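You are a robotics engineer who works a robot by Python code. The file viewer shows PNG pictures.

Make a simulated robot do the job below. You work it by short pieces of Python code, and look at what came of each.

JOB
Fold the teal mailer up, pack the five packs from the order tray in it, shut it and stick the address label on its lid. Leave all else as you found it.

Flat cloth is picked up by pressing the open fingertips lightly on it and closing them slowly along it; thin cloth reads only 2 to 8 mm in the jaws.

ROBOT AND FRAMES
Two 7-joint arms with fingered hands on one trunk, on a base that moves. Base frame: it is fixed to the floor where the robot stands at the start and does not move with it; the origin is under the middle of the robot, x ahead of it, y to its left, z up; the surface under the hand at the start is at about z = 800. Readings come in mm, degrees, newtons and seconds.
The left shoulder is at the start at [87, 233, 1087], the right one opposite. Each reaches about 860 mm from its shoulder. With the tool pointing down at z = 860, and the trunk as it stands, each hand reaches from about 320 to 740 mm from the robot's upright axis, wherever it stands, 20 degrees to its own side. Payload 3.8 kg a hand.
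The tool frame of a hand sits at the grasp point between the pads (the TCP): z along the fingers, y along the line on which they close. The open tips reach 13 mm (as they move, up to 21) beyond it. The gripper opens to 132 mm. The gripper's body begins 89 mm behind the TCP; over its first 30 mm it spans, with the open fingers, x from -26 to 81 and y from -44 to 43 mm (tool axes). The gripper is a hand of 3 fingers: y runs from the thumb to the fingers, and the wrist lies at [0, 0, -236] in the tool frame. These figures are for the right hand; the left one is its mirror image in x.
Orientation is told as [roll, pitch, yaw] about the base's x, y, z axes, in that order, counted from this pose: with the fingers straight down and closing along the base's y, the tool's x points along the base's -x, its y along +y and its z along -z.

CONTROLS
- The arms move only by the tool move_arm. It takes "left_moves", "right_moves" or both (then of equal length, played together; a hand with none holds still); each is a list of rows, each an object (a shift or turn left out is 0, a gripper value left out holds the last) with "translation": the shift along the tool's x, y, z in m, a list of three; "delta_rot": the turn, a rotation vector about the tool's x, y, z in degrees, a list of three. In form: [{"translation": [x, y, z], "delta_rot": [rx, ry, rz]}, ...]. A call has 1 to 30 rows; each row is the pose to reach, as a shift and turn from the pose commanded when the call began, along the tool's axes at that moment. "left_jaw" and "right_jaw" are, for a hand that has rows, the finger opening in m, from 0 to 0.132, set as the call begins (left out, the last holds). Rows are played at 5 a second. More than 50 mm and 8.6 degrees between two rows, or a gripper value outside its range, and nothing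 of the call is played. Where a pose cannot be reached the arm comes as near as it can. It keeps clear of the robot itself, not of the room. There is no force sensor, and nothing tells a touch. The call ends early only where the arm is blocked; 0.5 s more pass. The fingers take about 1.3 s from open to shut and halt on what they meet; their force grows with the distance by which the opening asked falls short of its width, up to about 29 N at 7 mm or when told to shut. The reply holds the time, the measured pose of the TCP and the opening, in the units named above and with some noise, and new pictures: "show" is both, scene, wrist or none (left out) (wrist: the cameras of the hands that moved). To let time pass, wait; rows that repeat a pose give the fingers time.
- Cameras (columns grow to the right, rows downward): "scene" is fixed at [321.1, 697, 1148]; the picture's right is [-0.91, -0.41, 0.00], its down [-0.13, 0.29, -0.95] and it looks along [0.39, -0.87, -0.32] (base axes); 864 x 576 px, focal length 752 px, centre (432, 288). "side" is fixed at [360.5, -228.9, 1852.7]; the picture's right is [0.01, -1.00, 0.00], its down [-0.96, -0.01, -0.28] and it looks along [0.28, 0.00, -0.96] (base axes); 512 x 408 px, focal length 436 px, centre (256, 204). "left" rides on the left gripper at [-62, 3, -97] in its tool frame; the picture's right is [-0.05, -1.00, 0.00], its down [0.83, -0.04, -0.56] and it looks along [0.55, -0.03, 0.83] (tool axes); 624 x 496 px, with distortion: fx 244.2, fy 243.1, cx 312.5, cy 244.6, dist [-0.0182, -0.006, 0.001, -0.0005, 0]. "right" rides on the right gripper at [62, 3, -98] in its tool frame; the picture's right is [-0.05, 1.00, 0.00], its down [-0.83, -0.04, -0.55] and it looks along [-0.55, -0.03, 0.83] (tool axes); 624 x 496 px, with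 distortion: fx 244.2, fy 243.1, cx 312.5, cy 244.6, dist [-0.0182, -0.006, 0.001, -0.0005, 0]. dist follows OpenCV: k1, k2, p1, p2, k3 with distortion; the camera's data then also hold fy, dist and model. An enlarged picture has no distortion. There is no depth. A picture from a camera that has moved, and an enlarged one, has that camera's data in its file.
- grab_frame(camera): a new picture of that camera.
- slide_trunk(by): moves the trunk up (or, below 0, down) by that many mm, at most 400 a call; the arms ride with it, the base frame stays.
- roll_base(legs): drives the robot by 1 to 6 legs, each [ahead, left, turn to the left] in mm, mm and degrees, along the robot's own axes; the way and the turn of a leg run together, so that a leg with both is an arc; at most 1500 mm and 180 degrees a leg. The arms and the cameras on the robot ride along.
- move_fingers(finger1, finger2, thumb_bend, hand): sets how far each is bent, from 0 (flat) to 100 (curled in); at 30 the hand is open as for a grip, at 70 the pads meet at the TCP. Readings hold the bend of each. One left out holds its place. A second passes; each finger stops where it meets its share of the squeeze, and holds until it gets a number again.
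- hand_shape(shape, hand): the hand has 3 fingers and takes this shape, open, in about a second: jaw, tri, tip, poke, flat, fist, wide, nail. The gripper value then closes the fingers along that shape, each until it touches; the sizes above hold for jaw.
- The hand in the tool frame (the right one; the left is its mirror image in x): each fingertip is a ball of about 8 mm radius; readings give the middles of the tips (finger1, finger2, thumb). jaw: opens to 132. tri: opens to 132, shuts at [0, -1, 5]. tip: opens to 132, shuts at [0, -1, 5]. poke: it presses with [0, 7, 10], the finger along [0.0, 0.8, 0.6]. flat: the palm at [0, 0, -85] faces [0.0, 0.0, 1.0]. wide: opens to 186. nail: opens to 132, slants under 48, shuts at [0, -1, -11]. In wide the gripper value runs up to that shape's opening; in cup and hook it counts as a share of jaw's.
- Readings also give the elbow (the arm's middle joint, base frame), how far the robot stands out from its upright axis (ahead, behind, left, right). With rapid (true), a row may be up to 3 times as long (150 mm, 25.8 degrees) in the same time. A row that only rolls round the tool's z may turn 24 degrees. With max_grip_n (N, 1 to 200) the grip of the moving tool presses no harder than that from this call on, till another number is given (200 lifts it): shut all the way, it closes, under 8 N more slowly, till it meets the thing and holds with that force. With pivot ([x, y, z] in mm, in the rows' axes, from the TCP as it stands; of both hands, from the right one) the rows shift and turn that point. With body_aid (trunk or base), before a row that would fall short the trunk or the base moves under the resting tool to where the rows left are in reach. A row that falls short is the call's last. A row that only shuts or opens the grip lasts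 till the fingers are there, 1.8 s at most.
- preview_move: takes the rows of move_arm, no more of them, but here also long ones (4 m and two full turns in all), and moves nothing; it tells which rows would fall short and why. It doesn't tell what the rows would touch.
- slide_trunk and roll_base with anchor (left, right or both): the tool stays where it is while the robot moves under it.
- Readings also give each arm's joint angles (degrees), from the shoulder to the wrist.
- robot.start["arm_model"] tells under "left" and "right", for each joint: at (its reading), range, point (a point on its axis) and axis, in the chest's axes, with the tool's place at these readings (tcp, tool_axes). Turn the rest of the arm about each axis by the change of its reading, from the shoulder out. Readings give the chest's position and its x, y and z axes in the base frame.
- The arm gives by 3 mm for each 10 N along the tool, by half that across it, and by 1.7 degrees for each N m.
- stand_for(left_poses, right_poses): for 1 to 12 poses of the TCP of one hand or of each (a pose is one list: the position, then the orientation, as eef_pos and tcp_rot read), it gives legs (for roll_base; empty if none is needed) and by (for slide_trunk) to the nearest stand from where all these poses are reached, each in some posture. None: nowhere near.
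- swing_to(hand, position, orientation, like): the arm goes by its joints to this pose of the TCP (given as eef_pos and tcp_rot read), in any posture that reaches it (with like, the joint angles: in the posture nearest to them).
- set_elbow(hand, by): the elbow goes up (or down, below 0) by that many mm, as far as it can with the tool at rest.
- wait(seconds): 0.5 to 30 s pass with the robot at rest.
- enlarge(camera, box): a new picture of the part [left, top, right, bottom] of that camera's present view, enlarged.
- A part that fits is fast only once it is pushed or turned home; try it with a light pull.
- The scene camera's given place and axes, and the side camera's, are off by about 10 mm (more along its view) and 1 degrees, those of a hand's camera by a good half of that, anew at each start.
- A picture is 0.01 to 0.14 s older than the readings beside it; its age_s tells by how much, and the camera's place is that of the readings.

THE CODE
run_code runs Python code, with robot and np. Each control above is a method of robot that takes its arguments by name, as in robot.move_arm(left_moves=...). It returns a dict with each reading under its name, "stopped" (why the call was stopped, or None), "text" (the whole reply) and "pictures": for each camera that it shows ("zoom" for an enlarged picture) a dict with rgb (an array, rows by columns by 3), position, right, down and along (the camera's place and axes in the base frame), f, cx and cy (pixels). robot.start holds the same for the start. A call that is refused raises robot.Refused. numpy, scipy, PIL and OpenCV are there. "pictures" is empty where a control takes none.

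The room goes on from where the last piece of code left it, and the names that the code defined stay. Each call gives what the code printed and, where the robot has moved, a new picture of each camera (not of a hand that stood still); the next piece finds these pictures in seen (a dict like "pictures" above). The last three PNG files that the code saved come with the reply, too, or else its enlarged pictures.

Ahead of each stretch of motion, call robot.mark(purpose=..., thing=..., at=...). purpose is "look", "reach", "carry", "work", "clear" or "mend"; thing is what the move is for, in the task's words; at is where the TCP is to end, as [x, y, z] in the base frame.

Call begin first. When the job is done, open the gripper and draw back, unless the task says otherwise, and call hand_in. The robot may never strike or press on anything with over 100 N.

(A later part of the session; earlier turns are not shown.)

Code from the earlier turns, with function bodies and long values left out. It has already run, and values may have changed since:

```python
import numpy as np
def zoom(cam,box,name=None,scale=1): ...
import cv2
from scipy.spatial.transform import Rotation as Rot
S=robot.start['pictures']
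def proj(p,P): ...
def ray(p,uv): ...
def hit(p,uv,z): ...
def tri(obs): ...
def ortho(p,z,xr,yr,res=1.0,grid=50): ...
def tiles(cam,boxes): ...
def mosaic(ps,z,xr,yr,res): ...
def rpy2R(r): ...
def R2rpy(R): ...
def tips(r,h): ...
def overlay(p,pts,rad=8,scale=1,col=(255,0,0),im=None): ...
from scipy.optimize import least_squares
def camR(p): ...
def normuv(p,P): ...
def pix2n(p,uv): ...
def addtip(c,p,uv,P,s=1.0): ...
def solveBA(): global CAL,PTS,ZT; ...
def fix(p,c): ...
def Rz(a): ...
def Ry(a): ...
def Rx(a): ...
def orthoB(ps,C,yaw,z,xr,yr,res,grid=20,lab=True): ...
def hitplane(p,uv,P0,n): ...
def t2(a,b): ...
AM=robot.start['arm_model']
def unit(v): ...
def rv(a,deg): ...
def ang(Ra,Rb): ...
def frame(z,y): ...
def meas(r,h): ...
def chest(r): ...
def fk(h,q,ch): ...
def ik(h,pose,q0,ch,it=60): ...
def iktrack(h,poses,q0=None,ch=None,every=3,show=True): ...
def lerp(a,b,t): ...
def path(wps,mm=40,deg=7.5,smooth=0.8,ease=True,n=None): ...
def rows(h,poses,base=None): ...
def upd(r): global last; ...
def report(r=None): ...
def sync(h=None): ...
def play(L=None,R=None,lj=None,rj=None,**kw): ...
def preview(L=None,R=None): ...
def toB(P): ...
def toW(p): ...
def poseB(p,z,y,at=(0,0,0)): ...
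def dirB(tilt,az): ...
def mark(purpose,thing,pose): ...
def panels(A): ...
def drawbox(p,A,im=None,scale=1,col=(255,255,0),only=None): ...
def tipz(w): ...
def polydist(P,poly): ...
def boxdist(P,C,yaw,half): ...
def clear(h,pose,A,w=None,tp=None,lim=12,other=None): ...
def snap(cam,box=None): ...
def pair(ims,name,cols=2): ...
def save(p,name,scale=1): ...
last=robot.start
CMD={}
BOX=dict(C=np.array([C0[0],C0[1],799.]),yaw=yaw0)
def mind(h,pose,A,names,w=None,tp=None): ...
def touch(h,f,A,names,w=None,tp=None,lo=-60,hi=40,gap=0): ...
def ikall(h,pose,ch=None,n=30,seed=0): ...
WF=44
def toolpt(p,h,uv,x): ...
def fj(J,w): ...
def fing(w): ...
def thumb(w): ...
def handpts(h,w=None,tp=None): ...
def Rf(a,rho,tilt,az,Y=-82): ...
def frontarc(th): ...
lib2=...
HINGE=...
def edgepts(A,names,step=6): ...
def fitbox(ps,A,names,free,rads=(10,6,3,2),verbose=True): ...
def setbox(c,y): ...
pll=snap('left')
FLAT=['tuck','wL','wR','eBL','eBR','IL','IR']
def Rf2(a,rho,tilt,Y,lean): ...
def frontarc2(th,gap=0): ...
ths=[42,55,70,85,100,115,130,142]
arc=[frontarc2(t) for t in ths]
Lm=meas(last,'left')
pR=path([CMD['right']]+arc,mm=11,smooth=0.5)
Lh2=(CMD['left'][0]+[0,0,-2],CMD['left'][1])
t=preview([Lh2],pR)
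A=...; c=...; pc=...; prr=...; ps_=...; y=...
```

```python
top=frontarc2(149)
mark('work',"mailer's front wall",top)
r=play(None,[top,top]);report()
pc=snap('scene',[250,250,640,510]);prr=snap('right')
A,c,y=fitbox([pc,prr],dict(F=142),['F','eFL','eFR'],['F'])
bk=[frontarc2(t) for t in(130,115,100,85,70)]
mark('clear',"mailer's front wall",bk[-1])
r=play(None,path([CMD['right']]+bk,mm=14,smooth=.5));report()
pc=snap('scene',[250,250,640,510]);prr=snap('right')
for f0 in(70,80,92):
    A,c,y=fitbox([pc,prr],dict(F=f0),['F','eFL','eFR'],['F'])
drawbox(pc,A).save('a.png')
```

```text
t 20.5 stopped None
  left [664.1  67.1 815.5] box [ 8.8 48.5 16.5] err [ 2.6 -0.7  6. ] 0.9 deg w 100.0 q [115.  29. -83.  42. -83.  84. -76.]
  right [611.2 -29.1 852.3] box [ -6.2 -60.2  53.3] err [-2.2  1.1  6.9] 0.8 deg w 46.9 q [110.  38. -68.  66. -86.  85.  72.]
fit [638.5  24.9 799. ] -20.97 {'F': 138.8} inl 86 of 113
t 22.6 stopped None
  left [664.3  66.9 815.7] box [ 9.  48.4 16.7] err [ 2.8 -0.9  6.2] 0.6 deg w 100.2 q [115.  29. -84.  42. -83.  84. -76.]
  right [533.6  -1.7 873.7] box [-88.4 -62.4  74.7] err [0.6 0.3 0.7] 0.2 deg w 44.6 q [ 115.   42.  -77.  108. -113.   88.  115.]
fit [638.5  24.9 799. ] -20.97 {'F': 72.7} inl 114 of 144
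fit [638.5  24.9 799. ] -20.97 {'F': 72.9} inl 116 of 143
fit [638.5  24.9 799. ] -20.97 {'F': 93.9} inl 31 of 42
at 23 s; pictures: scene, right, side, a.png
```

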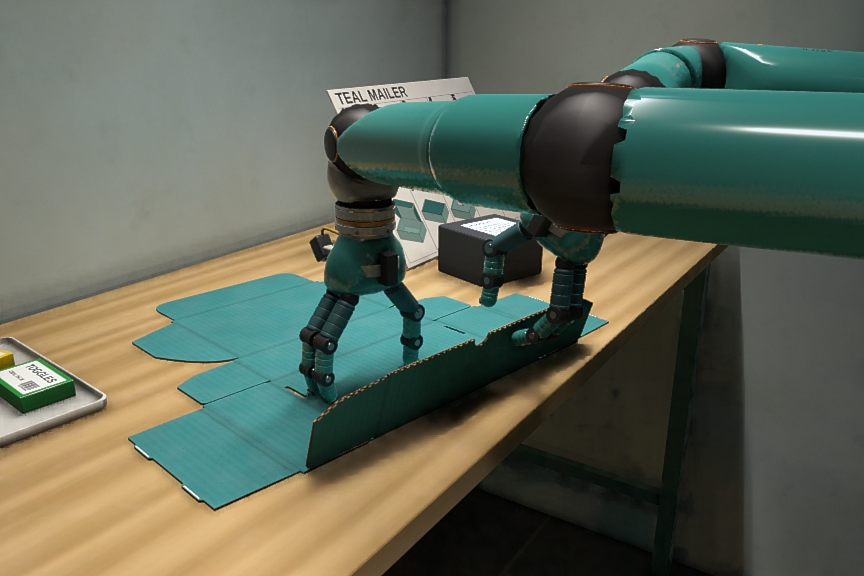

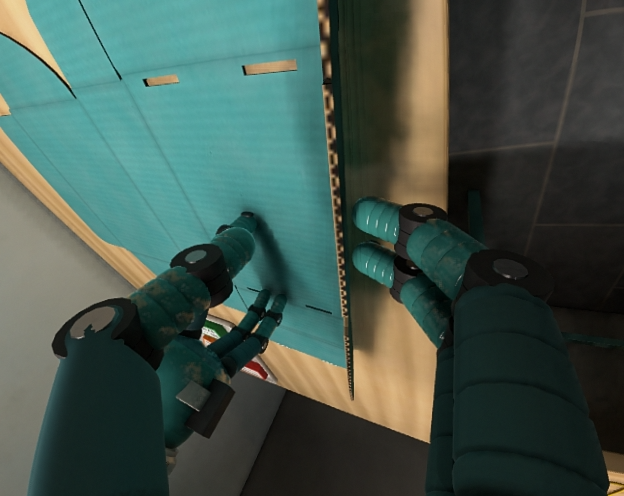

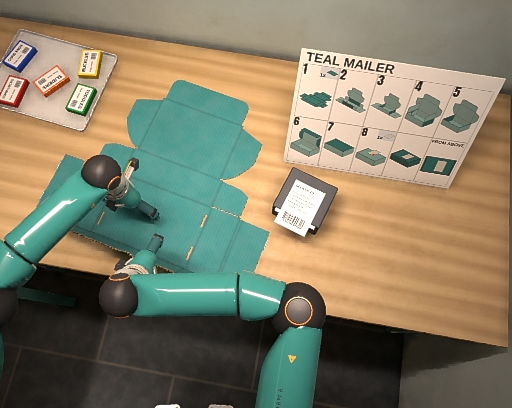

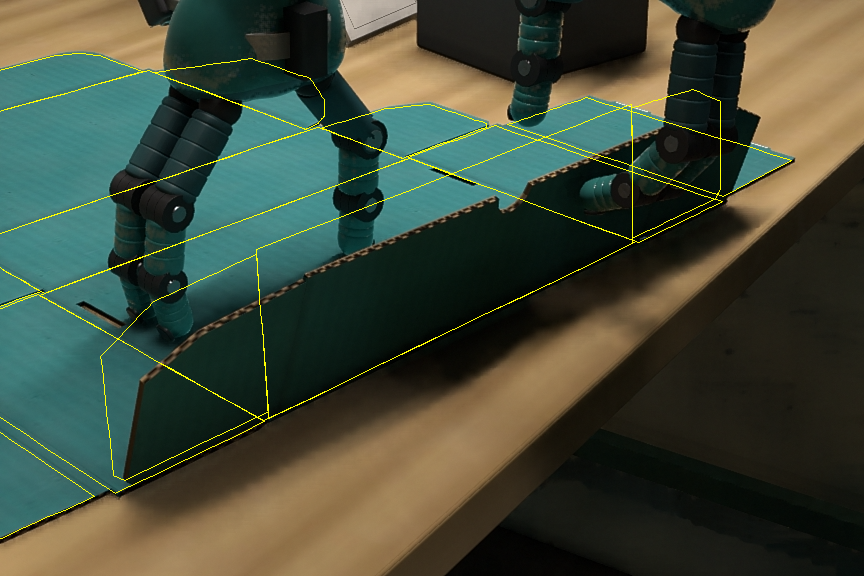

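```python
A=dict(F=72.7)
def chestat(x,y,hd,base=None):
    c=np.array([42.3,-0.4,1074.]);Rc=chest(robot.start)[1]
    return Rz(hd)@c+[x,y,0],Rz(hd)@Rc
def lidpose(th,t,roll,hook='t',s=95,Y=112,w=45,off=9.5,az=-90):
    # hook digit behind the lid; roll 0: hook digit down; 90: hook digit at +X
    c,sn=np.cos(np.radians(th)),np.sin(np.radians(th))
    p=np.array([82+s*c+off*sn,Y,1.5+s*sn-off*c])
    z=dirB(t,az);up=dirB(t+90,az);v=rv(z,roll)@up   # hook -> other digit
    return poseB(p,z,v if hook=='t' else -v,at=thumb(w) if hook=='t' else fing(w))
KL={};KR={}
for hk in 'tf':
    KL['lid0'+hk]=lidpose(12,50,0,hk);KL['lid70'+hk]=lidpose(70,70,55,hk);KL['lid135'+hk]=lidpose(135,75,115,hk)
KL['earB']=poseB((115,180,50),(0,0,-1),(0,1,0),at=thumb(132));KL['earF']=poseB((-112,180,50),(0,0,-1),(0,1,0),at=thumb(132))
KL['pinchF']=poseB((-90,0,45),dirB(8,0),(-1,0,0))
KL['Vf']=poseB((0,115,35),dirB(58,-90),(1,0,0),at=(0,0,-8));KL['Vt']=poseB((0,115,35),dirB(50,-90),(-1,0,0),at=(0,0,-8))
KL['flap0f']=poseB((0,270,12),dirB(35,-90),(0,1,0),at=fing(45));KL['rollf']=poseB((0,122,30),(0,0,-1),(0,1,0))
KR['pinchF']=poseB((-97,0,45),dirB(15,0),(-1,0,0));KR['pinchUp']=poseB((-75,0,165),dirB(0,0),(-1,0,0))
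KR['hold']=poseB((-20,0,15),dirB(12,0),(0,1,0));KR['hold2']=poseB((-20,0,15),dirB(12,0),(0,-1,0))
KR['earB']=poseB((115,-180,50),(0,0,-1),(-.5,-1,0),at=thumb(132));KR['earF']=poseB((-112,-180,50),(0,0,-1),(0,-1,0),at=thumb(132))
KR['flap0f']=poseB((-20,-270,12),dirB(35,90),(0,-1,0),at=fing(45));KR['rollf']=poseB((0,-122,30),(0,0,-1),(0,-1,0))
def best(h,pose,ch):
    b=None;rg=np.array(AM[h]['range'])
    for j7 in(-100,20,120):
        for q0 in([115,40,-80,80,-85,85,j7],[80,40,-50,70,-120,70,j7]):
            q,e,pts=ik(h,pose,q0,ch,it=35);m=np.min(np.minimum(q-rg[:,0],rg[:,1]-q)) if e<1.5 else -e
            if b is None or m>b[0]: b=(m,q,pts)
            if m>25: return b
    return b
def standcheck(x,y,hd,KL,KR,full=False):
    ch=chestat(x,y,hd);o=[]
    for h,K in(('left',KL),('right',KR)):
        for k,p in K.items():
            m,q,pts=best(h,p,ch);w=(pts[5]-[x,y,0])@Rz(hd)
            o.append('%s.%s %d'%(h[0],k,m))
            if full: print(h[0],k,round(m),q.round(),'wrist',w.round(),'elbow',pts[3].round())
    if not full: print((x,y,hd),' | '.join(o))
for s in[(200,200,-25),(230,220,-30),(230,270,-38)]: standcheck(*s,KL,KR)
standcheck(215,215,-30,KL,KR,True)
```

```text
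(200, 200, -25) l.lid0t 52 | l.lid70t 55 | l.lid135t 34 | l.lid0f 49 | l.lid70f 41 | l.lid135f 29 | l.earB 31 | l.earF 3 | l.pinchF 18 | l.Vf 27 | l.Vt 29 | l.flap0f 33 | l.rollf 29 | r.pinchF 18 | r.pinchUp 29 | r.hold -10 | r.hold2 33 | r.earB 31 | r.earF 9 | r.flap0f 36 | r.rollf 33
(230, 220, -30) l.lid0t 61 | l.lid70t 43 | l.lid135t 25 | l.lid0f 57 | l.lid70f 42 | l.lid135f 26 | l.earB 33 | l.earF -41 | l.pinchF 15 | l.Vf 23 | l.Vt 21 | l.flap0f 25 | l.rollf 22 | r.pinchF 14 | r.pinchUp 29 | r.hold -7 | r.hold2 31 | r.earB 31 | r.earF 9 | r.flap0f 38 | r.rollf 33
(230, 270, -38) l.lid0t 58 | l.lid70t 40 | l.lid135t 23 | l.lid0f 60 | l.lid70f 41 | l.lid135f 23 | l.earB 34 | l.earF -51 | l.pinchF 19 | l.Vf 21 | l.Vt 19 | l.flap0f 22 | l.rollf 22 | r.pinchF 18 | r.pinchUp 28 | r.hold 9 | r.hold2 35 | r.earB 29 | r.earF 21 | r.flap0f 41 | r.rollf 32
l lid0t 59 [ 88.  68. -66.  76. -46.  56. 108.] wrist [593. 347. 989.] elbow [ 722.  452. 1038.]
l lid70t 47 [ 65.  80. -44.  97. -28.  50.  43.] wrist [506. 390. 986.] elbow [ 682.  545. 1025.]
l lid135t 29 [ 52.  92. -51. 115.  -3.  38. -47.] wrist [400. 389. 924.] elbow [ 647.  596. 1056.]
l lid0f 55 [ 82.  66. -55.  76. -53.  60. -68.] wrist [593. 349. 989.] elbow [ 718.  454. 1016.]
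l lid70f 41 [  59.   75.  -33.   96.  -37.   53. -131.] wrist [507. 391. 985.] elbow [676. 543. 996.]
l lid135f 29 [ 45.  89. -42. 115. -10.  38. 139.] wrist [402. 390. 925.] elbow [ 641.  601. 1041.]
l earB 33 [107.  81. -81.  97. -82.  82. -41.] wrist [ 535.  317. 1089.] elbow [ 708.  489. 1126.]
l earF -28 [ 45.  89.  -9. 141. -85.  96. -12.] wrist [ 333.  294. 1091.] elbow [ 643.  601. 1059.]
l pinchF 16 [106.  44. -69. 128. -99.  97. 116.] wrist [ 341.   28. 1078.] elbow [ 722.  292. 1060.]
l Vf 27 [  35.   66.  -10.  117.  -72.   57. -142.] wrist [413. 352. 955.] elbow [617. 579. 921.]
l Vt 25 [ 37.  48.   2. 119. -91.  83.  49.] wrist [416. 334. 981.] elbow [600. 523. 848.]
l flap0f 26 [ 74. 107. -66. 118. -48.  47. -70.] wrist [ 401.  427. 1026.] elbow [ 621.  610. 1145.]
l rollf 24 [ 95.  67. -64. 120. -92.  91.  -7.] wrist [ 443.  168. 1065.] elbow [ 727.  434. 1063.]
r pinchF 18 [ 111.   33.  -74.  126. -106.   96.  107.] wrist [ 306.   22. 1072.] elbow [ 443. -214. 1067.]
r pinchUp 29 [136.  41. -80. 107. -68.  86.  86.] wrist [ 388.   35. 1200.] elbow [ 417. -206. 1211.]
r hold 3 [  88.   23.  -52.  108. -125.  112.  169.] wrist [ 394.   36. 1045.] elbow [ 424. -185.  937.]
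r hold2 34 [ 116.   35.  -84.  109. -102.   81.    2.] wrist [ 394.   36. 1045.] elbow [ 442. -215. 1093.]
r earB 31 [113.  60. -82.  86. -82.  84. -22.] wrist [ 581. -184. 1089.] elbow [ 338. -310. 1117.]
r earF 12 [ 79.  76. -42. 132. -89.  98. -25.] wrist [ 391. -222. 1090.] elbow [ 209. -355. 1047.]
r flap0f 40 [ 84.  83. -62. 104. -59.  64. -67.] wrist [ 502. -335. 1025.] elbow [ 189. -357. 1073.]
r rollf 33 [113.  52. -82. 105. -87.  82. -21.] wrist [ 481.  -73. 1065.] elbow [ 374. -287. 1106.]
at 23 s; pictures: none, as the robot has not moved
```

```python
WL=55
def lidpose(th,lidw,t,roll,s=20,Y=112,w=WL,off=9.5,az=-90):
    c,sn=np.cos(np.radians(th)),np.sin(np.radians(th));c2,s2=np.cos(np.radians(lidw)),np.sin(np.radians(lidw))
    p=np.array([82+75.5*c+s*c2+off*s2,Y,1.5+75.5*sn+s*s2-off*c2])
    z=dirB(t,az);up=dirB(t+90,az);v=rv(z,roll)@up
    return poseB(p,z,v,at=thumb(w))
Rhold=poseB((-25,10,15),dirB(8,10),(np.cos(np.radians(122)),np.sin(np.radians(122)),0))
print('Rhold',clear('right',Rhold,dict(F=72.7,B=135,lid=-33),98,lim=20),toB(Rhold[0]+Rhold[1]@fing(98)),toB(Rhold[0]+Rhold[1]@thumb(98)))
sw=[]
for th,lw in[(22,24),(30,33),(45,50),(60,66),(75,82),(90,97),(105,104),(120,104),(135,103)]:
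    t=np.interp(th,[22,60,135],[52,70,76]);roll=np.interp(lw,[20,104],[15,95])
    p=lidpose(th,lw,t,roll);sw.append(p)
    print(th,toB(p[0]+p[1]@thumb(WL)),toB(p[0]+p[1]@fing(WL)),clear('left',p,dict(F=72.7,B=th,lid=lw-th),WL,other=(Rhold,98)))
for s in[(170,180,-25),(150,170,-25)]:
    ch=chestat(*s);print(s)
    iktrack('left',[lidpose(3,3,52,0)]+sw,q0=[88,68,-66,76,-46,56,108],ch=ch,every=2)
    iktrack('right',[KR['pinchF'],KR['pinchUp'],Rhold],ch=ch,every=1)
```

```text
Rhold ['base:f1tip -6', 'F:f1m 5', 'B:thm 16', 'lid:cam2 1', 'tuck:wrist -8', 'table:f1nail -5'] [-54.31  59.04   6.28] [  6.43 -40.08  14.09]
22 [174.14 112.    29.24] [151.04  69.15  81.81] ['lid:thd -2', 'wL:thm -11']
30 [169.33 112.    42.18] [136.39  75.08  93.99] ['lid:thd -1', 'wL:thm -10']
45 [155.52 112.    64.1 ] [106.15  87.11 109.67] ['lid:thd -0', 'wL:thp -5']
60 [136.56 112.    81.29] [ 75.28  98.   115.68] ['lid:thtip 0', 'wL:thm -0']
75 [113.73 112.    92.91] [ 44.86 104.34 111.1 ] ['lid:thtip 0', 'wL:thtip 1']
90 [ 88.99 112.    98.01] [ 17.39 110.04  99.57] ['lid:thtip -0', 'wL:thtip 1']
105 [ 66.84 112.    96.13] [ -4.52 112.43  89.75] ['lid:thtip 0', 'wL:thtip 1']
120 [ 48.63 112.    88.59] [-22.73 112.29  82.2 ] ['lid:thtip 0', 'wL:thtip 1']
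135 [ 33.37 112.    76.51] [-38.08 111.87  71.27] ['lid:thtip 0', 'wL:thtip 1', 'other:f2nail 25']
(170, 180, -25)
l 0 [ 91.  56. -64.  54. -44.  69.  97.] err 0.0 elbow [ 666.  396. 1018.] wrist [904. 221. 973.]
l 2 [ 87.  63. -57.  66. -44.  67.  75.] err 0.0 elbow [ 659.  437. 1024.] wrist [ 885.  243. 1003.]
l 4 [ 72.  68. -42.  78. -35.  65.  39.] err 0.0 elbow [632. 495. 994.] wrist [855. 296. 980.]
l 6 [ 58.  72. -31.  91. -35.  61.  11.] err 0.0 elbow [602. 540. 981.] wrist [809. 324. 971.]
l 8 [ 48.  74. -26.  99. -33.  57.   1.] err 0.0 elbow [577. 567. 972.] wrist [773. 342. 947.]
l 9 [ 44.  74. -25. 101. -32.  56.  -0.] err 0.0 elbow [567. 575. 966.] wrist [759. 349. 931.]
r 0 [ 117.   32.  -79.  118. -103.   89.  108.] err 0.0 elbow [ 442. -212. 1100.] wrist [ 491.   82. 1072.]
r 1 [130.  36. -73.  99. -73.  93.  88.] err 0.0 elbow [ 428. -211. 1177.] wrist [ 568.   52. 1200.]
r 2 [115.  31. -82.  98. -98.  81. 147.] err 0.1 elbow [ 443. -211. 1085.] wrist [ 587.   49. 1048.]
(150, 170, -25)
l 0 [ 93.  53. -64.  44. -43.  74.  92.] err 0.0 elbow [ 647.  368. 1018.] wrist [904. 221. 973.]
l 2 [ 89.  61. -57.  58. -43.  72.  71.] err 0.0 elbow [ 642.  415. 1025.] wrist [ 885.  243. 1003.]
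l 4 [ 74.  67. -43.  71. -34.  69.  37.] err 0.0 elbow [616. 476. 997.] wrist [855. 296. 980.]
l 6 [ 60.  72. -32.  86. -34.  64.   9.] err 0.0 elbow [587. 524. 984.] wrist [809. 324. 971.]
l 8 [ 50.  74. -27.  94. -31.  61.  -1.] err 0.0 elbow [562. 553. 976.] wrist [773. 342. 947.]
l 9 [ 46.  74. -26.  96. -30.  59.  -3.] err 0.0 elbow [553. 562. 970.] wrist [759. 349. 931.]
r 0 [ 118.   29.  -79.  113. -103.   89.  105.] err 0.0 elbow [ 428. -210. 1099.] wrist [ 491.   82. 1072.]
r 1 [130.  33. -74.  93. -74.  93.  86.] err 0.0 elbow [ 416. -205. 1176.] wrist [ 568.   52. 1200.]
r 2 [116.  28. -81.  92. -97.  81. 144.] err 0.1 elbow [ 431. -204. 1083.] wrist [ 587.   49. 1048.]
at 23 s; pictures: none, as the robot has not moved
```

```python
STAND=(170,180,-25)
def ride(pose,frm,to):
    R=Rz(to[2]-frm[2]);return R@(pose[0]-[frm[0],frm[1],0])+[to[0],to[1],0],R@pose[1]
def basepose(r=None): return tuple((r or last)['robot x, y, heading'])
def checkpair(pL,pR,A,wl,wr,every=1,lim=10):
    n=max(len(pL or[]),len(pR or[]))
    for i in range(0,n,every):
        l=pL[min(i,len(pL)-1)] if pL else meas(last,'left');r=pR[min(i,len(pR)-1)] if pR else meas(last,'right')
        a=A[min(i,len(A)-1)] if isinstance(A,list) else A
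        cl=clear('left',l,a,wl,lim=lim,other=(r,wr)) if pL else [];cr=clear('right',r,a,wr,lim=lim,other=None if pL else (l,wl)) if pR else []
        if cl or cr: print(i,'L',cl,'R',cr)
Lpre_w=lidpose(3,3,64,0,Y=215);Lpre_w=(Lpre_w[0]+[0,0,95],Lpre_w[1])
Lpre_r=ride(Lpre_w,STAND,basepose());print(Lpre_r[0],R2rpy(Lpre_r[1]))
L0=CMD['left'];L1=(L0[0]+[-3,8,75],Rz(8)@L0[1])
Lm1=(L1[0]*.6+Lpre_r[0]*.4+[0,0,20],frame(dirB(22,-90),Rz(-21+90+75)@[1,0,0]))
Lm2=(L1[0]*.25+Lpre_r[0]*.75+[0,0,15],frame(dirB(45,-90),Rz(-21+90+140)@[1,0,0]))
pL=path([L0,L1,Lm1,Lm2,Lpre_r],mm=[25,40,40,40],deg=8)
Rpin=poseB((-96,12,47),dirB(13,0),-dirB(103,0))
pR=[CMD['right']]*5+path([CMD['right'],Rpin],n=len(pL)-8)
print(len(pL));checkpair(pL,pR,A,80,WF)
iktrack('left',pL,every=6);preview(pL,pR)
```

```text
[651.34 274.21 925.71] [  64.      0.   -175.77]
31
0 L ['base:f1nail 5', 'table:f1nail 8'] R ['F:f2tip 3']
1 L [] R ['F:f2tip 3']
2 L [] R ['F:f2tip 3']
3 L [] R ['F:f2tip 3']
4 L [] R ['F:f2tip 3']
5 L [] R ['F:f2tip 3']
6 L [] R ['F:f2tip 4']
7 L [] R ['F:f2tip 5']
8 L [] R ['F:f2tip 6']
9 L [] R ['F:f2tip 6']
10 L [] R ['F:f2tip 7']
11 L [] R ['F:f2tip 8']
12 L [] R ['F:f2tip 9']
13 L [] R ['F:f2tip 10']
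l 0 [116.  30. -84.  44. -83.  85. -73.] err 0.0 elbow [ 411.  230. 1083.] wrist [ 659.   65. 1058.]
l 6 [122.  39. -87.  46. -69.  88. -48.] err 0.0 elbow [ 406.  270. 1128.] wrist [ 671.  131. 1132.]
l 12 [119.  54. -85.  56. -58.  81. -10.] err 0.0 elbow [ 384.  353. 1133.] wrist [ 660.  239. 1139.]
l 18 [113.  61. -84.  49. -40.  83.  16.] err 0.0 elbow [ 366.  394. 1114.] wrist [ 663.  355. 1111.]
l 24 [108.  62. -85.  38. -24.  88.  47.] err 0.1 elbow [ 361.  407. 1090.] wrist [ 658.  435. 1069.]
l 30 [102.  65. -85.  38. -11.  87.  81.] err 0.1 elbow [ 345.  430. 1072.] wrist [ 636.  486. 1029.]
left hand would fall short: row 26 (row 26: the arm is stretched; short by 6.0 mm and 343.0 degrees; another posture of the arm reaches the last pose; with body_aid the robot looks for a place from which the rows are in reach)
left fingertips at the last pose, as now bent (base frame): [[643.0, 243.0, 975.0], [667.0, 244.0, 975.0], [651.0, 296.0, 870.0]]
right fingertips at the last pose, as now bent (base frame): [[524.0, 69.0, 835.0], [531.0, 92.0, 834.0], [582.0, 59.0, 849.0]]
at 23 s; pictures: scene, side
```

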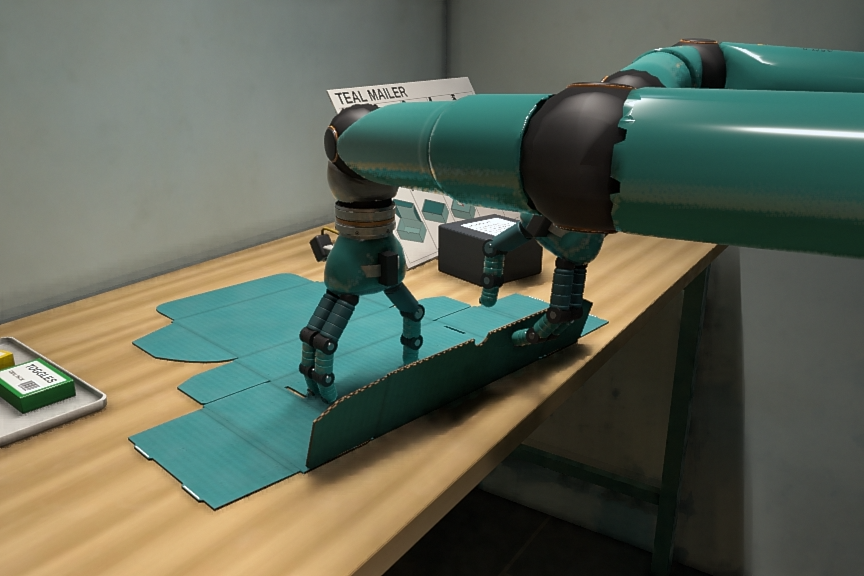

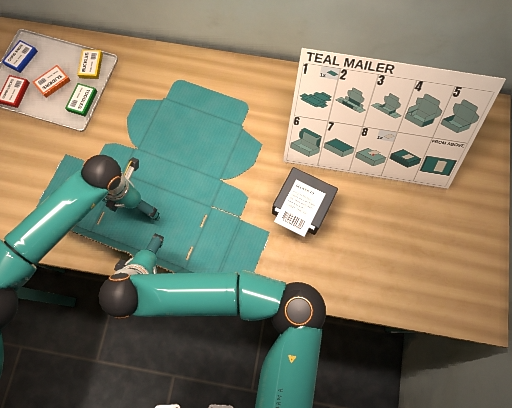

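```python
STAND=(180,195,-25)
Lpre_w=lidpose(3,3,62,0,Y=180);Lpre_w=(Lpre_w[0]+Rz(BOX['yaw'])@[-25,0,105],Lpre_w[1])
Lpre_r=ride(Lpre_w,STAND,basepose());print(Lpre_r[0],R2rpy(Lpre_r[1]))
L1=(L0[0]+[-8,8,70],Rz(12)@L0[1])
Lm1=(L1[0]*.6+Lpre_r[0]*.4+[0,0,20],frame(dirB(22,-90),Rz(-21+90+75)@[1,0,0]))
Lm2=(L1[0]*.25+Lpre_r[0]*.75+[0,0,15],frame(dirB(45,-90),Rz(-21+90+140)@[1,0,0]))
pL=path([L0,L1,Lm1,Lm2,Lpre_r],mm=[28,40,40,40],deg=8.2)
pR=[CMD['right']]*5+path([CMD['right'],Rpin],n=len(pL)-10)
print(len(pL));checkpair(pL,pR,A,80,WF,lim=2)
t=preview(pL,pR)
if 'short' not in t:
    mark('reach',"mailer's front wall (right) and lid edge (left)",Rpin)
    r=play(pL,pR,lj=WL);report();print(r['robot x, y, heading'])
```

```text
[626.41 218.43 935.24] [  62.      0.   -175.77]
29
left hand would fall short: row 26 (row 26: the arm is stretched; short by 4.0 mm and 318.0 degrees; another posture of the arm reaches the last pose; with body_aid the robot looks for a place from which the rows are in reach)
left fingertips at the last pose, as now bent (base frame): [[618.0, 186.0, 983.0], [642.0, 186.0, 983.0], [626.0, 242.0, 881.0]]
right fingertips at the last pose, as now bent (base frame): [[524.0, 69.0, 835.0], [531.0, 92.0, 834.0], [582.0, 59.0, 849.0]]
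at 23 s; pictures: scene, side
```

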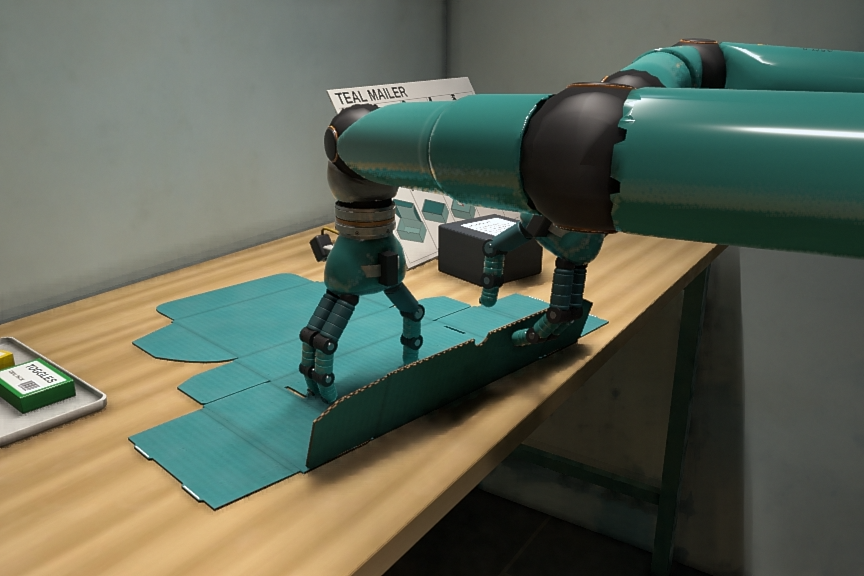

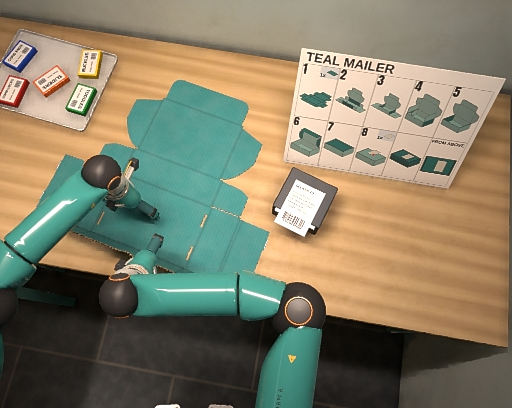

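```python
def rows(h,poses,base=None):
    P0,Rr=base or CMD[h];out=[];pv=np.zeros(3)
    for p,R in poses:
        v=np.degrees(Rot.from_matrix(Rr.T@R).as_rotvec());n=np.linalg.norm(v)
        if n>90:
            v2=v*(1-360/n)
            if np.linalg.norm(v2-pv)<np.linalg.norm(v-pv): v=v2
        pv=v;out.append(dict(translation=list(map(float,Rr.T@(p-P0)/1000)),delta_rot=list(map(float,v))))
    return out
print([round(float(np.linalg.norm(x['delta_rot']))) for x in rows('left',pL)])
t=preview(pL,pR)
if 'short' not in t:
    mark('reach',"mailer's front wall (right) and lid edge (left)",Rpin)
    try:
        r=play(pL,pR,lj=WL)
    except robot.Refused as ex:
        print(ex);r=play(pL[:15],pR[:15],lj=WL);r=play(pL[15:],pR[15:])
    report();print(r['robot x, y, heading'])
```

```text
[2, 7, 12, 19, 27, 35, 43, 51, 59, 67, 75, 83, 90, 98, 105, 113, 121, 128, 136, 143, 151, 158, 165, 172, 179, 186, 194, 201, 204]
every row is in reach
left fingertips at the last pose, as now bent (base frame): [[618.0, 186.0, 983.0], [642.0, 186.0, 983.0], [626.0, 242.0, 881.0]]
right fingertips at the last pose, as now bent (base frame): [[524.0, 69.0, 835.0], [531.0, 92.0, 834.0], [582.0, 59.0, 849.0]]
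t 28.9 stopped None
  left [627.2 217.5 935.6] box [-79.5 175.8 136.6] err [ 0.8 -0.9  0.4] 0.2 deg w 54.5 q [ 99.  73. -76.  63. -20.  71.  91.]
  right [553.7  70.1 846. ] box [-95.4  11.8  47. ] err [ 0.5 -0.4  0. ] 0.4 deg w 44.6 q [ 117.   23.  -77.   75. -102.   90.   98.]
[-1.1, 0.4, 0.2]
at 29 s; pictures: scene, right, left, side
```

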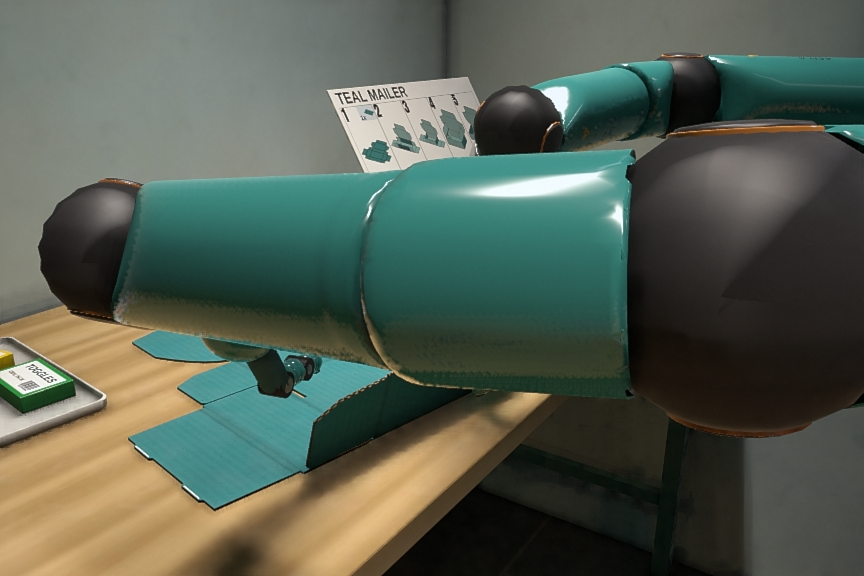

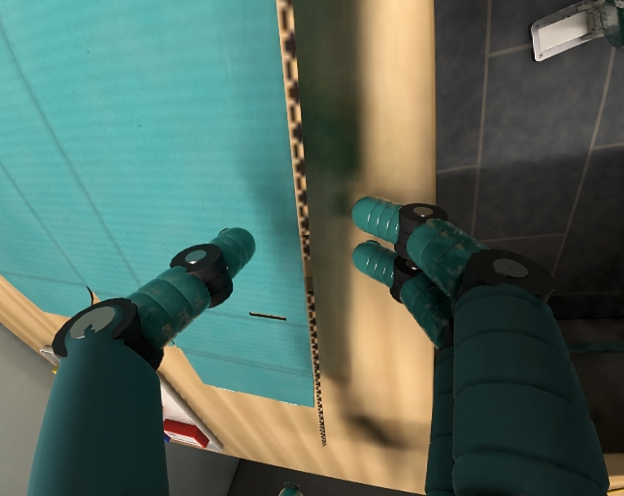

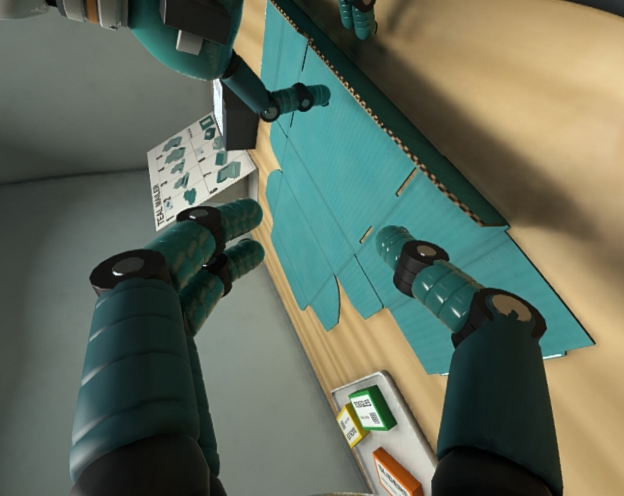

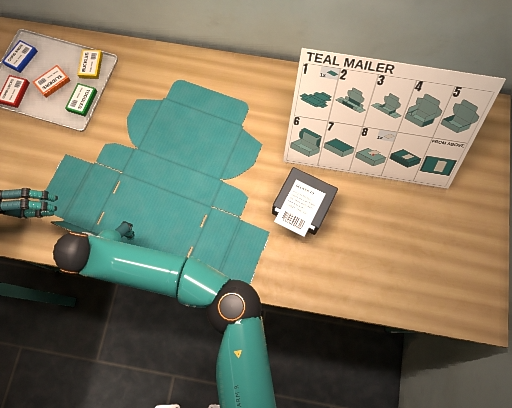

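```python
pl0=fix(S['left'],'left')
print('neighbour corner',hit(pl0,(95,178),800),hit(pl0,(0,160),800),hit(pl0,(108,235),800))
pll=snap('left');pc=snap('scene',[110,250,640,530]);ps_=snap('side',[30,70,290,300])
a,c,y=fitbox([ps_],{},FLAT,['x','y','yaw'],rads=(6,3))
A,c,y=fitbox([pc,pll],dict(F=72),['F','eFL'],['F'],rads=(5,3,2))
def leg_to(x,y,hd):
    x0,y0,h0=basepose();d=Rz(-h0)@[x-x0,y-y0,0];dh=hd-h0
    v=Rz(-dh/2)@d/np.sinc(np.radians(dh)/2/np.pi)
    return [float(v[0]),float(v[1]),float(dh)]
leg=leg_to(*STAND);print(leg)
b0=basepose()
mark('reach',"mailer's lid edge (step closer)",Lpre_w)
r=upd(robot.roll_base(legs=[leg],anchor='right'))
print(r['text'])
```

```text
neighbour corner [531.41 445.51 800.  ] [551.87 567.85 800.  ] [441.37 462.81 800.  ]
fit [638.2  24.  799. ] -20.83 {} inl 242 of 274
fit [638.5  24.9 799. ] -20.97 {'F': 73.8} inl 62 of 85
[136.18286175880593, 230.80482766545674, -25.2]
t: 34.9
left_eef_pos: [842.2, 122.4, 935.5]
left_tcp_rot: [62.0, 0.2, 158.9]
left_grip_width: 54.5
left_shape: jaw
left_bend: [54.0, 53.0, 53.0]
left_fingertips: [[-12.1, 34.7, 5.2], [12.4, 34.6, 4.1], [0.6, -37.3, 3.4]]
left_joint angles: [98.9, 72.9, -75.9, 63.4, -20.3, 71.1, 90.8]
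left_elbow: [669.7, 477.3, 1081.8]
right_eef_pos: [553.4, 68.3, 846.5]
right_tcp_rot: [-13.0, 0.3, 68.8]
right_grip_width: 44.6
right_shape: jaw
right_bend: [57.0, 57.0, 56.0]
right_fingertips: [[12.2, 30.2, 4.8], [-11.9, 30.4, 5.0], [0.1, -31.7, 2.9]]
right_joint angles: [115.5, 32.2, -76.8, 117.5, -101.9, 91.2, 106.2]
right_elbow: [447.4, -201.7, 1089.5]
trunk travel left (down, up): [-374.0, 107.0]
robot x, y, heading: [183.4, 189.9, -25.4]
stands out: [653.0, 280.0, 532.0, 317.0]
chest position: [217.6, 176.6, 1072.6]
chest axes: [[0.8063, -0.3824, -0.4513], [0.4285, 0.9035, 0.0], [0.4077, -0.1934, 0.8924]]
at 35 s; pictures: scene, left, side, 101_zoom.png, 102_zoom.png
```

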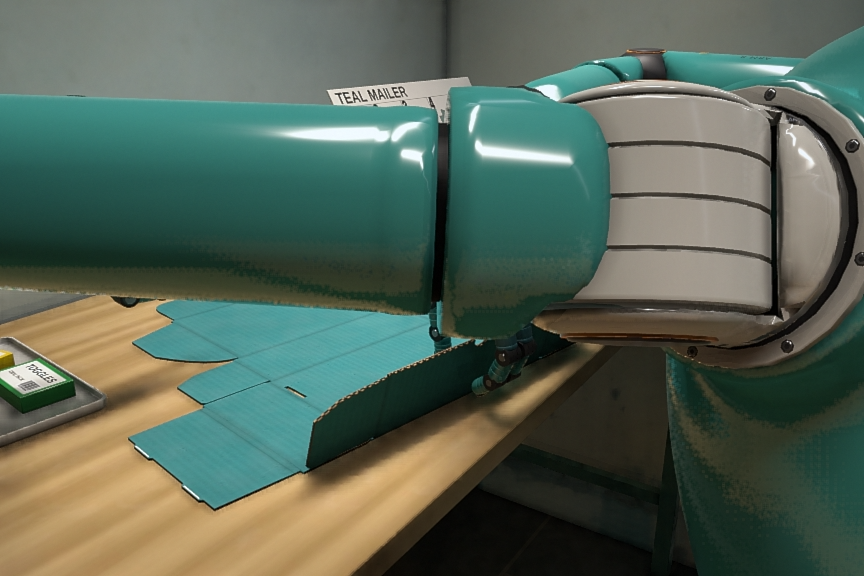

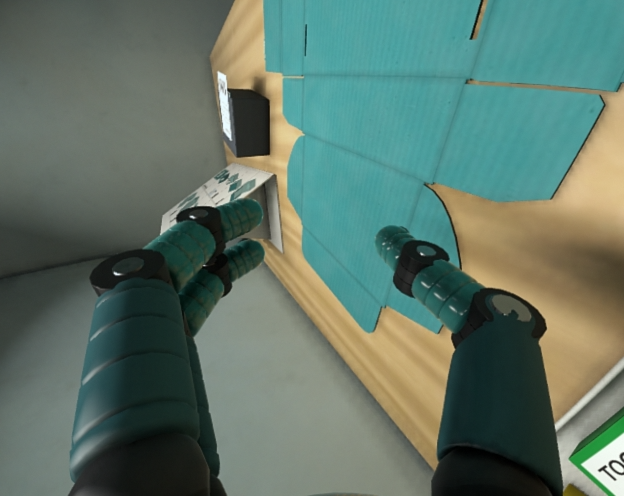

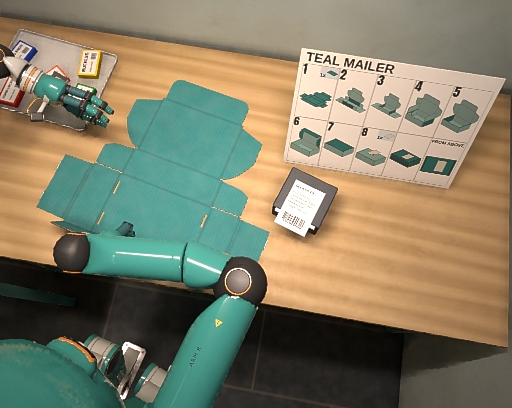

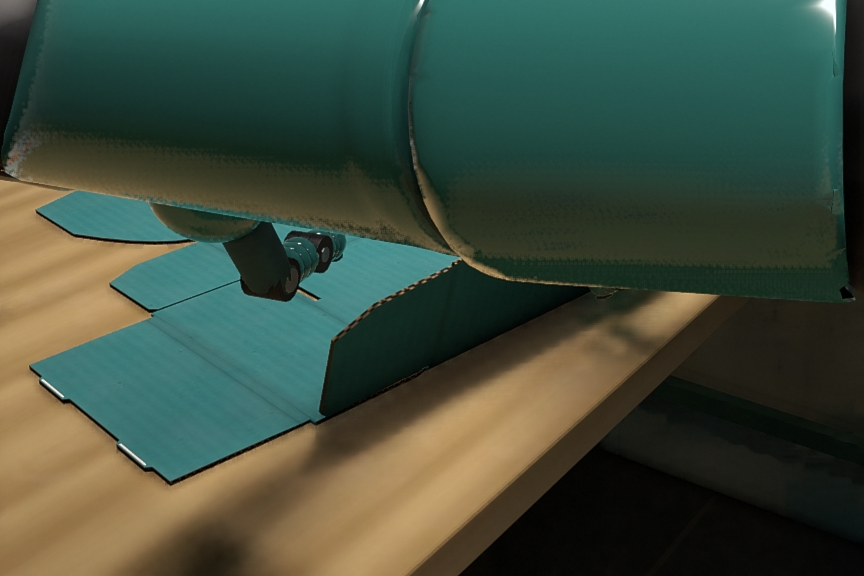

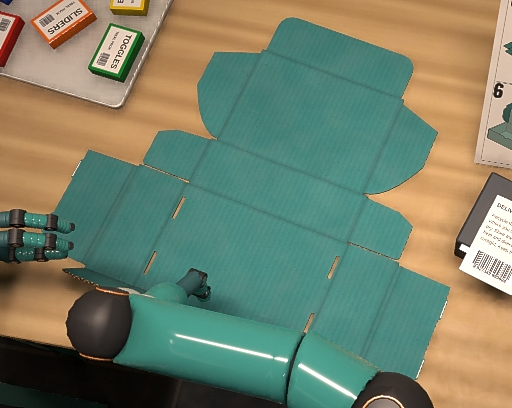

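```python
def camfrom(h,P,rpy):
    p0=S[h];P0,R0_=meas(robot.start,h);R=rpy2R(rpy);T=R@R0_.T
    q=dict(p0);q['position']=P+T@(p0['position']-P0)
    for k in('right','down','along'): q[k]=T@p0[k]
    return fix(q,h)
c6=camfrom('right',np.array([429.8,-18.4,889.9]),[-22.1,0.1,81.1])
print(tri([(c6,(337,422)),(pl0,(93,177))]),hit(c6,(322,455),799))
CMD['left']=meas(last,'left');CMD['right']=meas(last,'right')
print(toB(CMD['left'][0]),toB(CMD['right'][0]))
def tiltpose(pose,deg,x0=387.5):
    Pv=toW([x0,0,0]);R=rv(Rz(BOX['yaw'])@[0,1,0],deg);return R@(pose[0]-Pv)+Pv,R@pose[1]
Rp=CMD['right']
Rup=tiltpose(Rp,10.5);print(toB(Rup[0]))
pR=path([Rp,Rup],mm=16)
t=preview(None,pR)
if 'short' not in t:
    mark('work',"mailer (lift its front to get under the lid)",Rup)
    r=play(None,[Rp],rj=0,max_grip_n=20);print(r['right_grip_width'])
    r=play(None,pR);report()
    pll=snap('left');pc=snap('scene',[110,250,640,530]);ps_=snap('side',[30,70,290,300])
    A1=dict(F=73,tilt=-10.5,tiltx=387.5)
    drawbox(pc,A1).save('a.png');drawbox(pll,A1,scale=1.5).save('b.png')
```

```text
(array([524.7 , 466.72, 778.84]), [0.12783939623251125, 0.12783939623257826]) [579.21 623.44 799.  ]
[155.3  163.92 136.5 ] [-95.01  10.05  47.5 ]
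[-78.27  10.05 134.63]
every row is in reach
right fingertips at the last pose, as now bent (base frame): [[537.0, 63.0, 926.0], [545.0, 85.0, 926.0], [598.0, 52.0, 930.0]]
0.5
t 39.1 stopped None
  left [842.4 122.5 935.4] box [155.5 164.1 136.4] err [ 0.2  0.1 -0.1] 0.0 deg w 54.5 q [ 99.  73. -76.  63. -20.  71.  91.]
  right [569.1  64.5 931.7] box [-79.   12.1 132.7] err [ 0.1  2.2 -1.9] 0.4 deg w 1.2 q [121.  34. -67. 105. -83.  97.  94.]
at 39 s; pictures: scene, right, side, a.png, b.png
```

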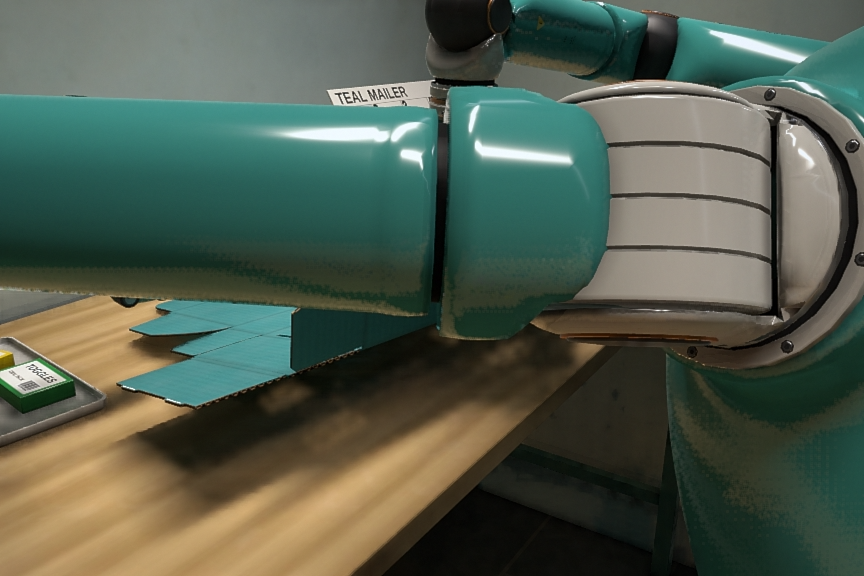

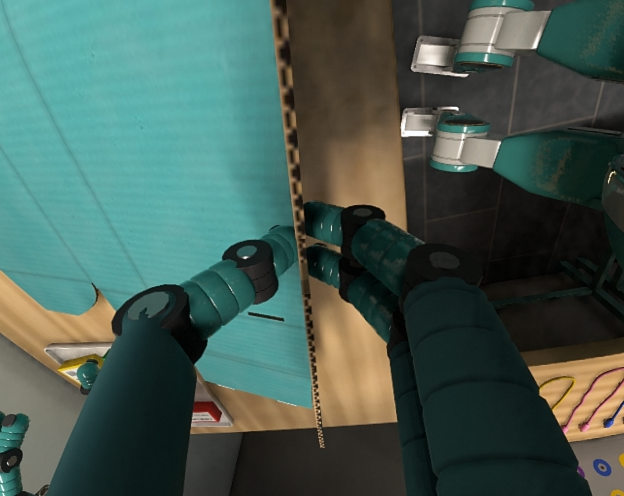

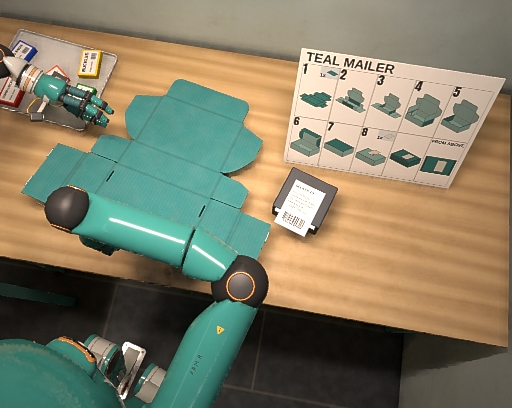

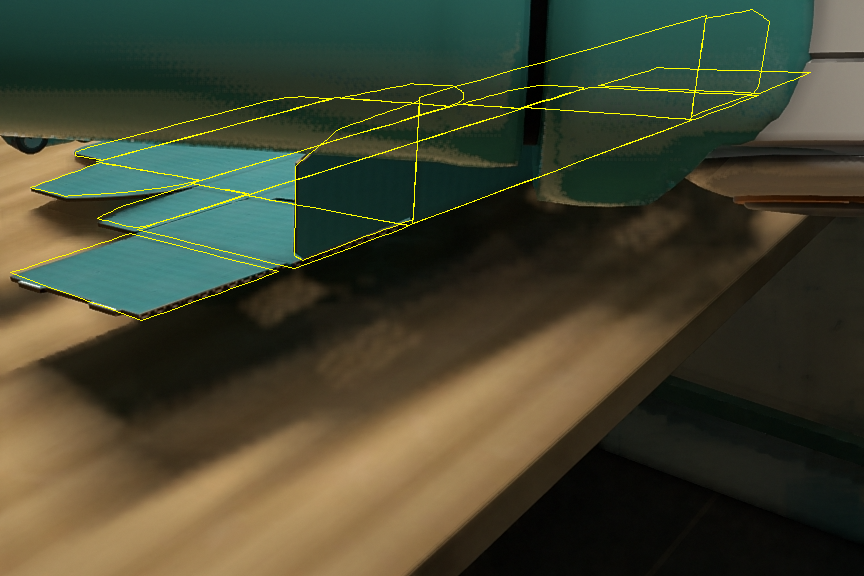

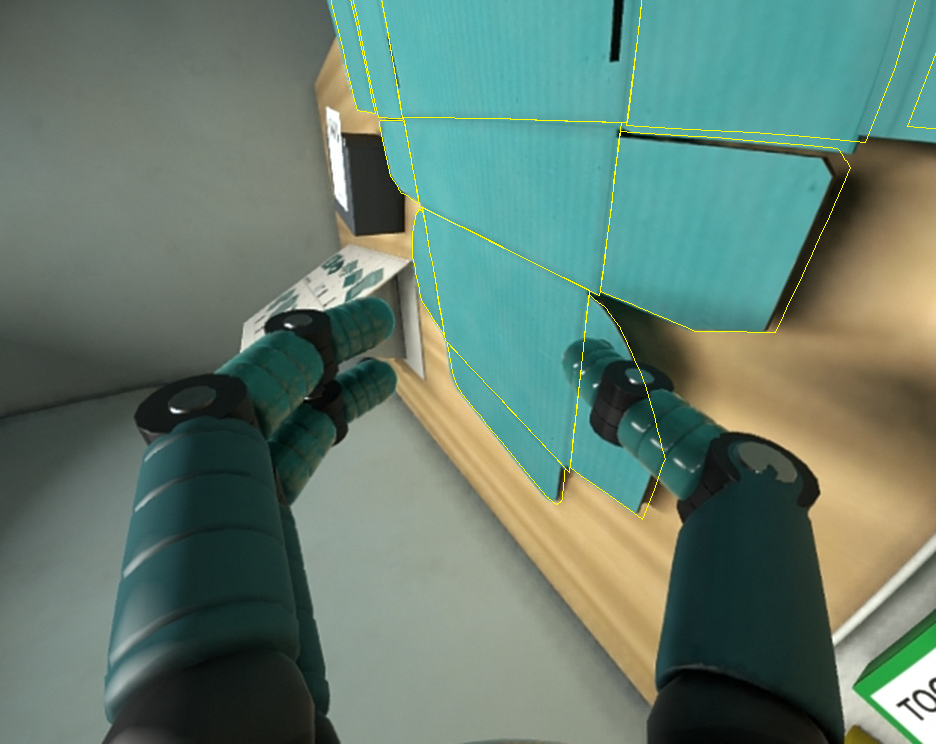

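```python
def thumbpose(p,t,roll,w=WL,az=-90):
    z=dirB(t,az);v=rv(z,roll)@dirB(t+90,az);return poseB(p,z,v,at=thumb(w))
La=thumbpose((177,176,62),63,0);Lb=thumbpose((177,172,19),63,0);Lc=thumbpose((177,112,18),63,0)
pL=path([CMD['left'],La,Lb,Lc],mm=[22,16,16],smooth=0.45)
checkpair(pL,None,A1,WL,0,lim=8)
t=preview(pL,None)
if 'short' not in t:
    mark('reach',"mailer's lid and back wall",Lc)
    r=play(pL,None);report();print(toB(tips(r,'left')))
    pll=snap('left');drawbox(pll,A1,scale=1.5).save('a.png')
```

```text
7 L ['wL:thm 6', 'table:thnail 8'] R []
8 L ['wL:thm 5', 'table:thnail 8'] R []
9 L ['wL:thm 5', 'table:thnail 8'] R []
every row is in reach
left fingertips at the last pose, as now bent (base frame): [[820.0, 38.0, 880.0], [842.0, 29.0, 880.0], [843.0, 65.0, 816.0]]
t 41.5 stopped None
  left [839.3  52.7 851.5] box [177.5  97.8  52.5] err [ 0.3 -0.8  0. ] 0.5 deg w 54.5 q [ 94.  59. -76.  54. -21.  66.  86.]
  right [569.1  64.5 931.2] box [-79.   12.1 132.2] err [ 0.1  2.2 -2.4] 0.3 deg w 1.2 q [121.  34. -67. 105. -83.  97.  94.]
[[165.47  77.53  81.16]
 [189.98  78.42  81.44]
 [178.04 111.64  17.7 ]]
at 41 s; pictures: scene, left, side, a.png
```

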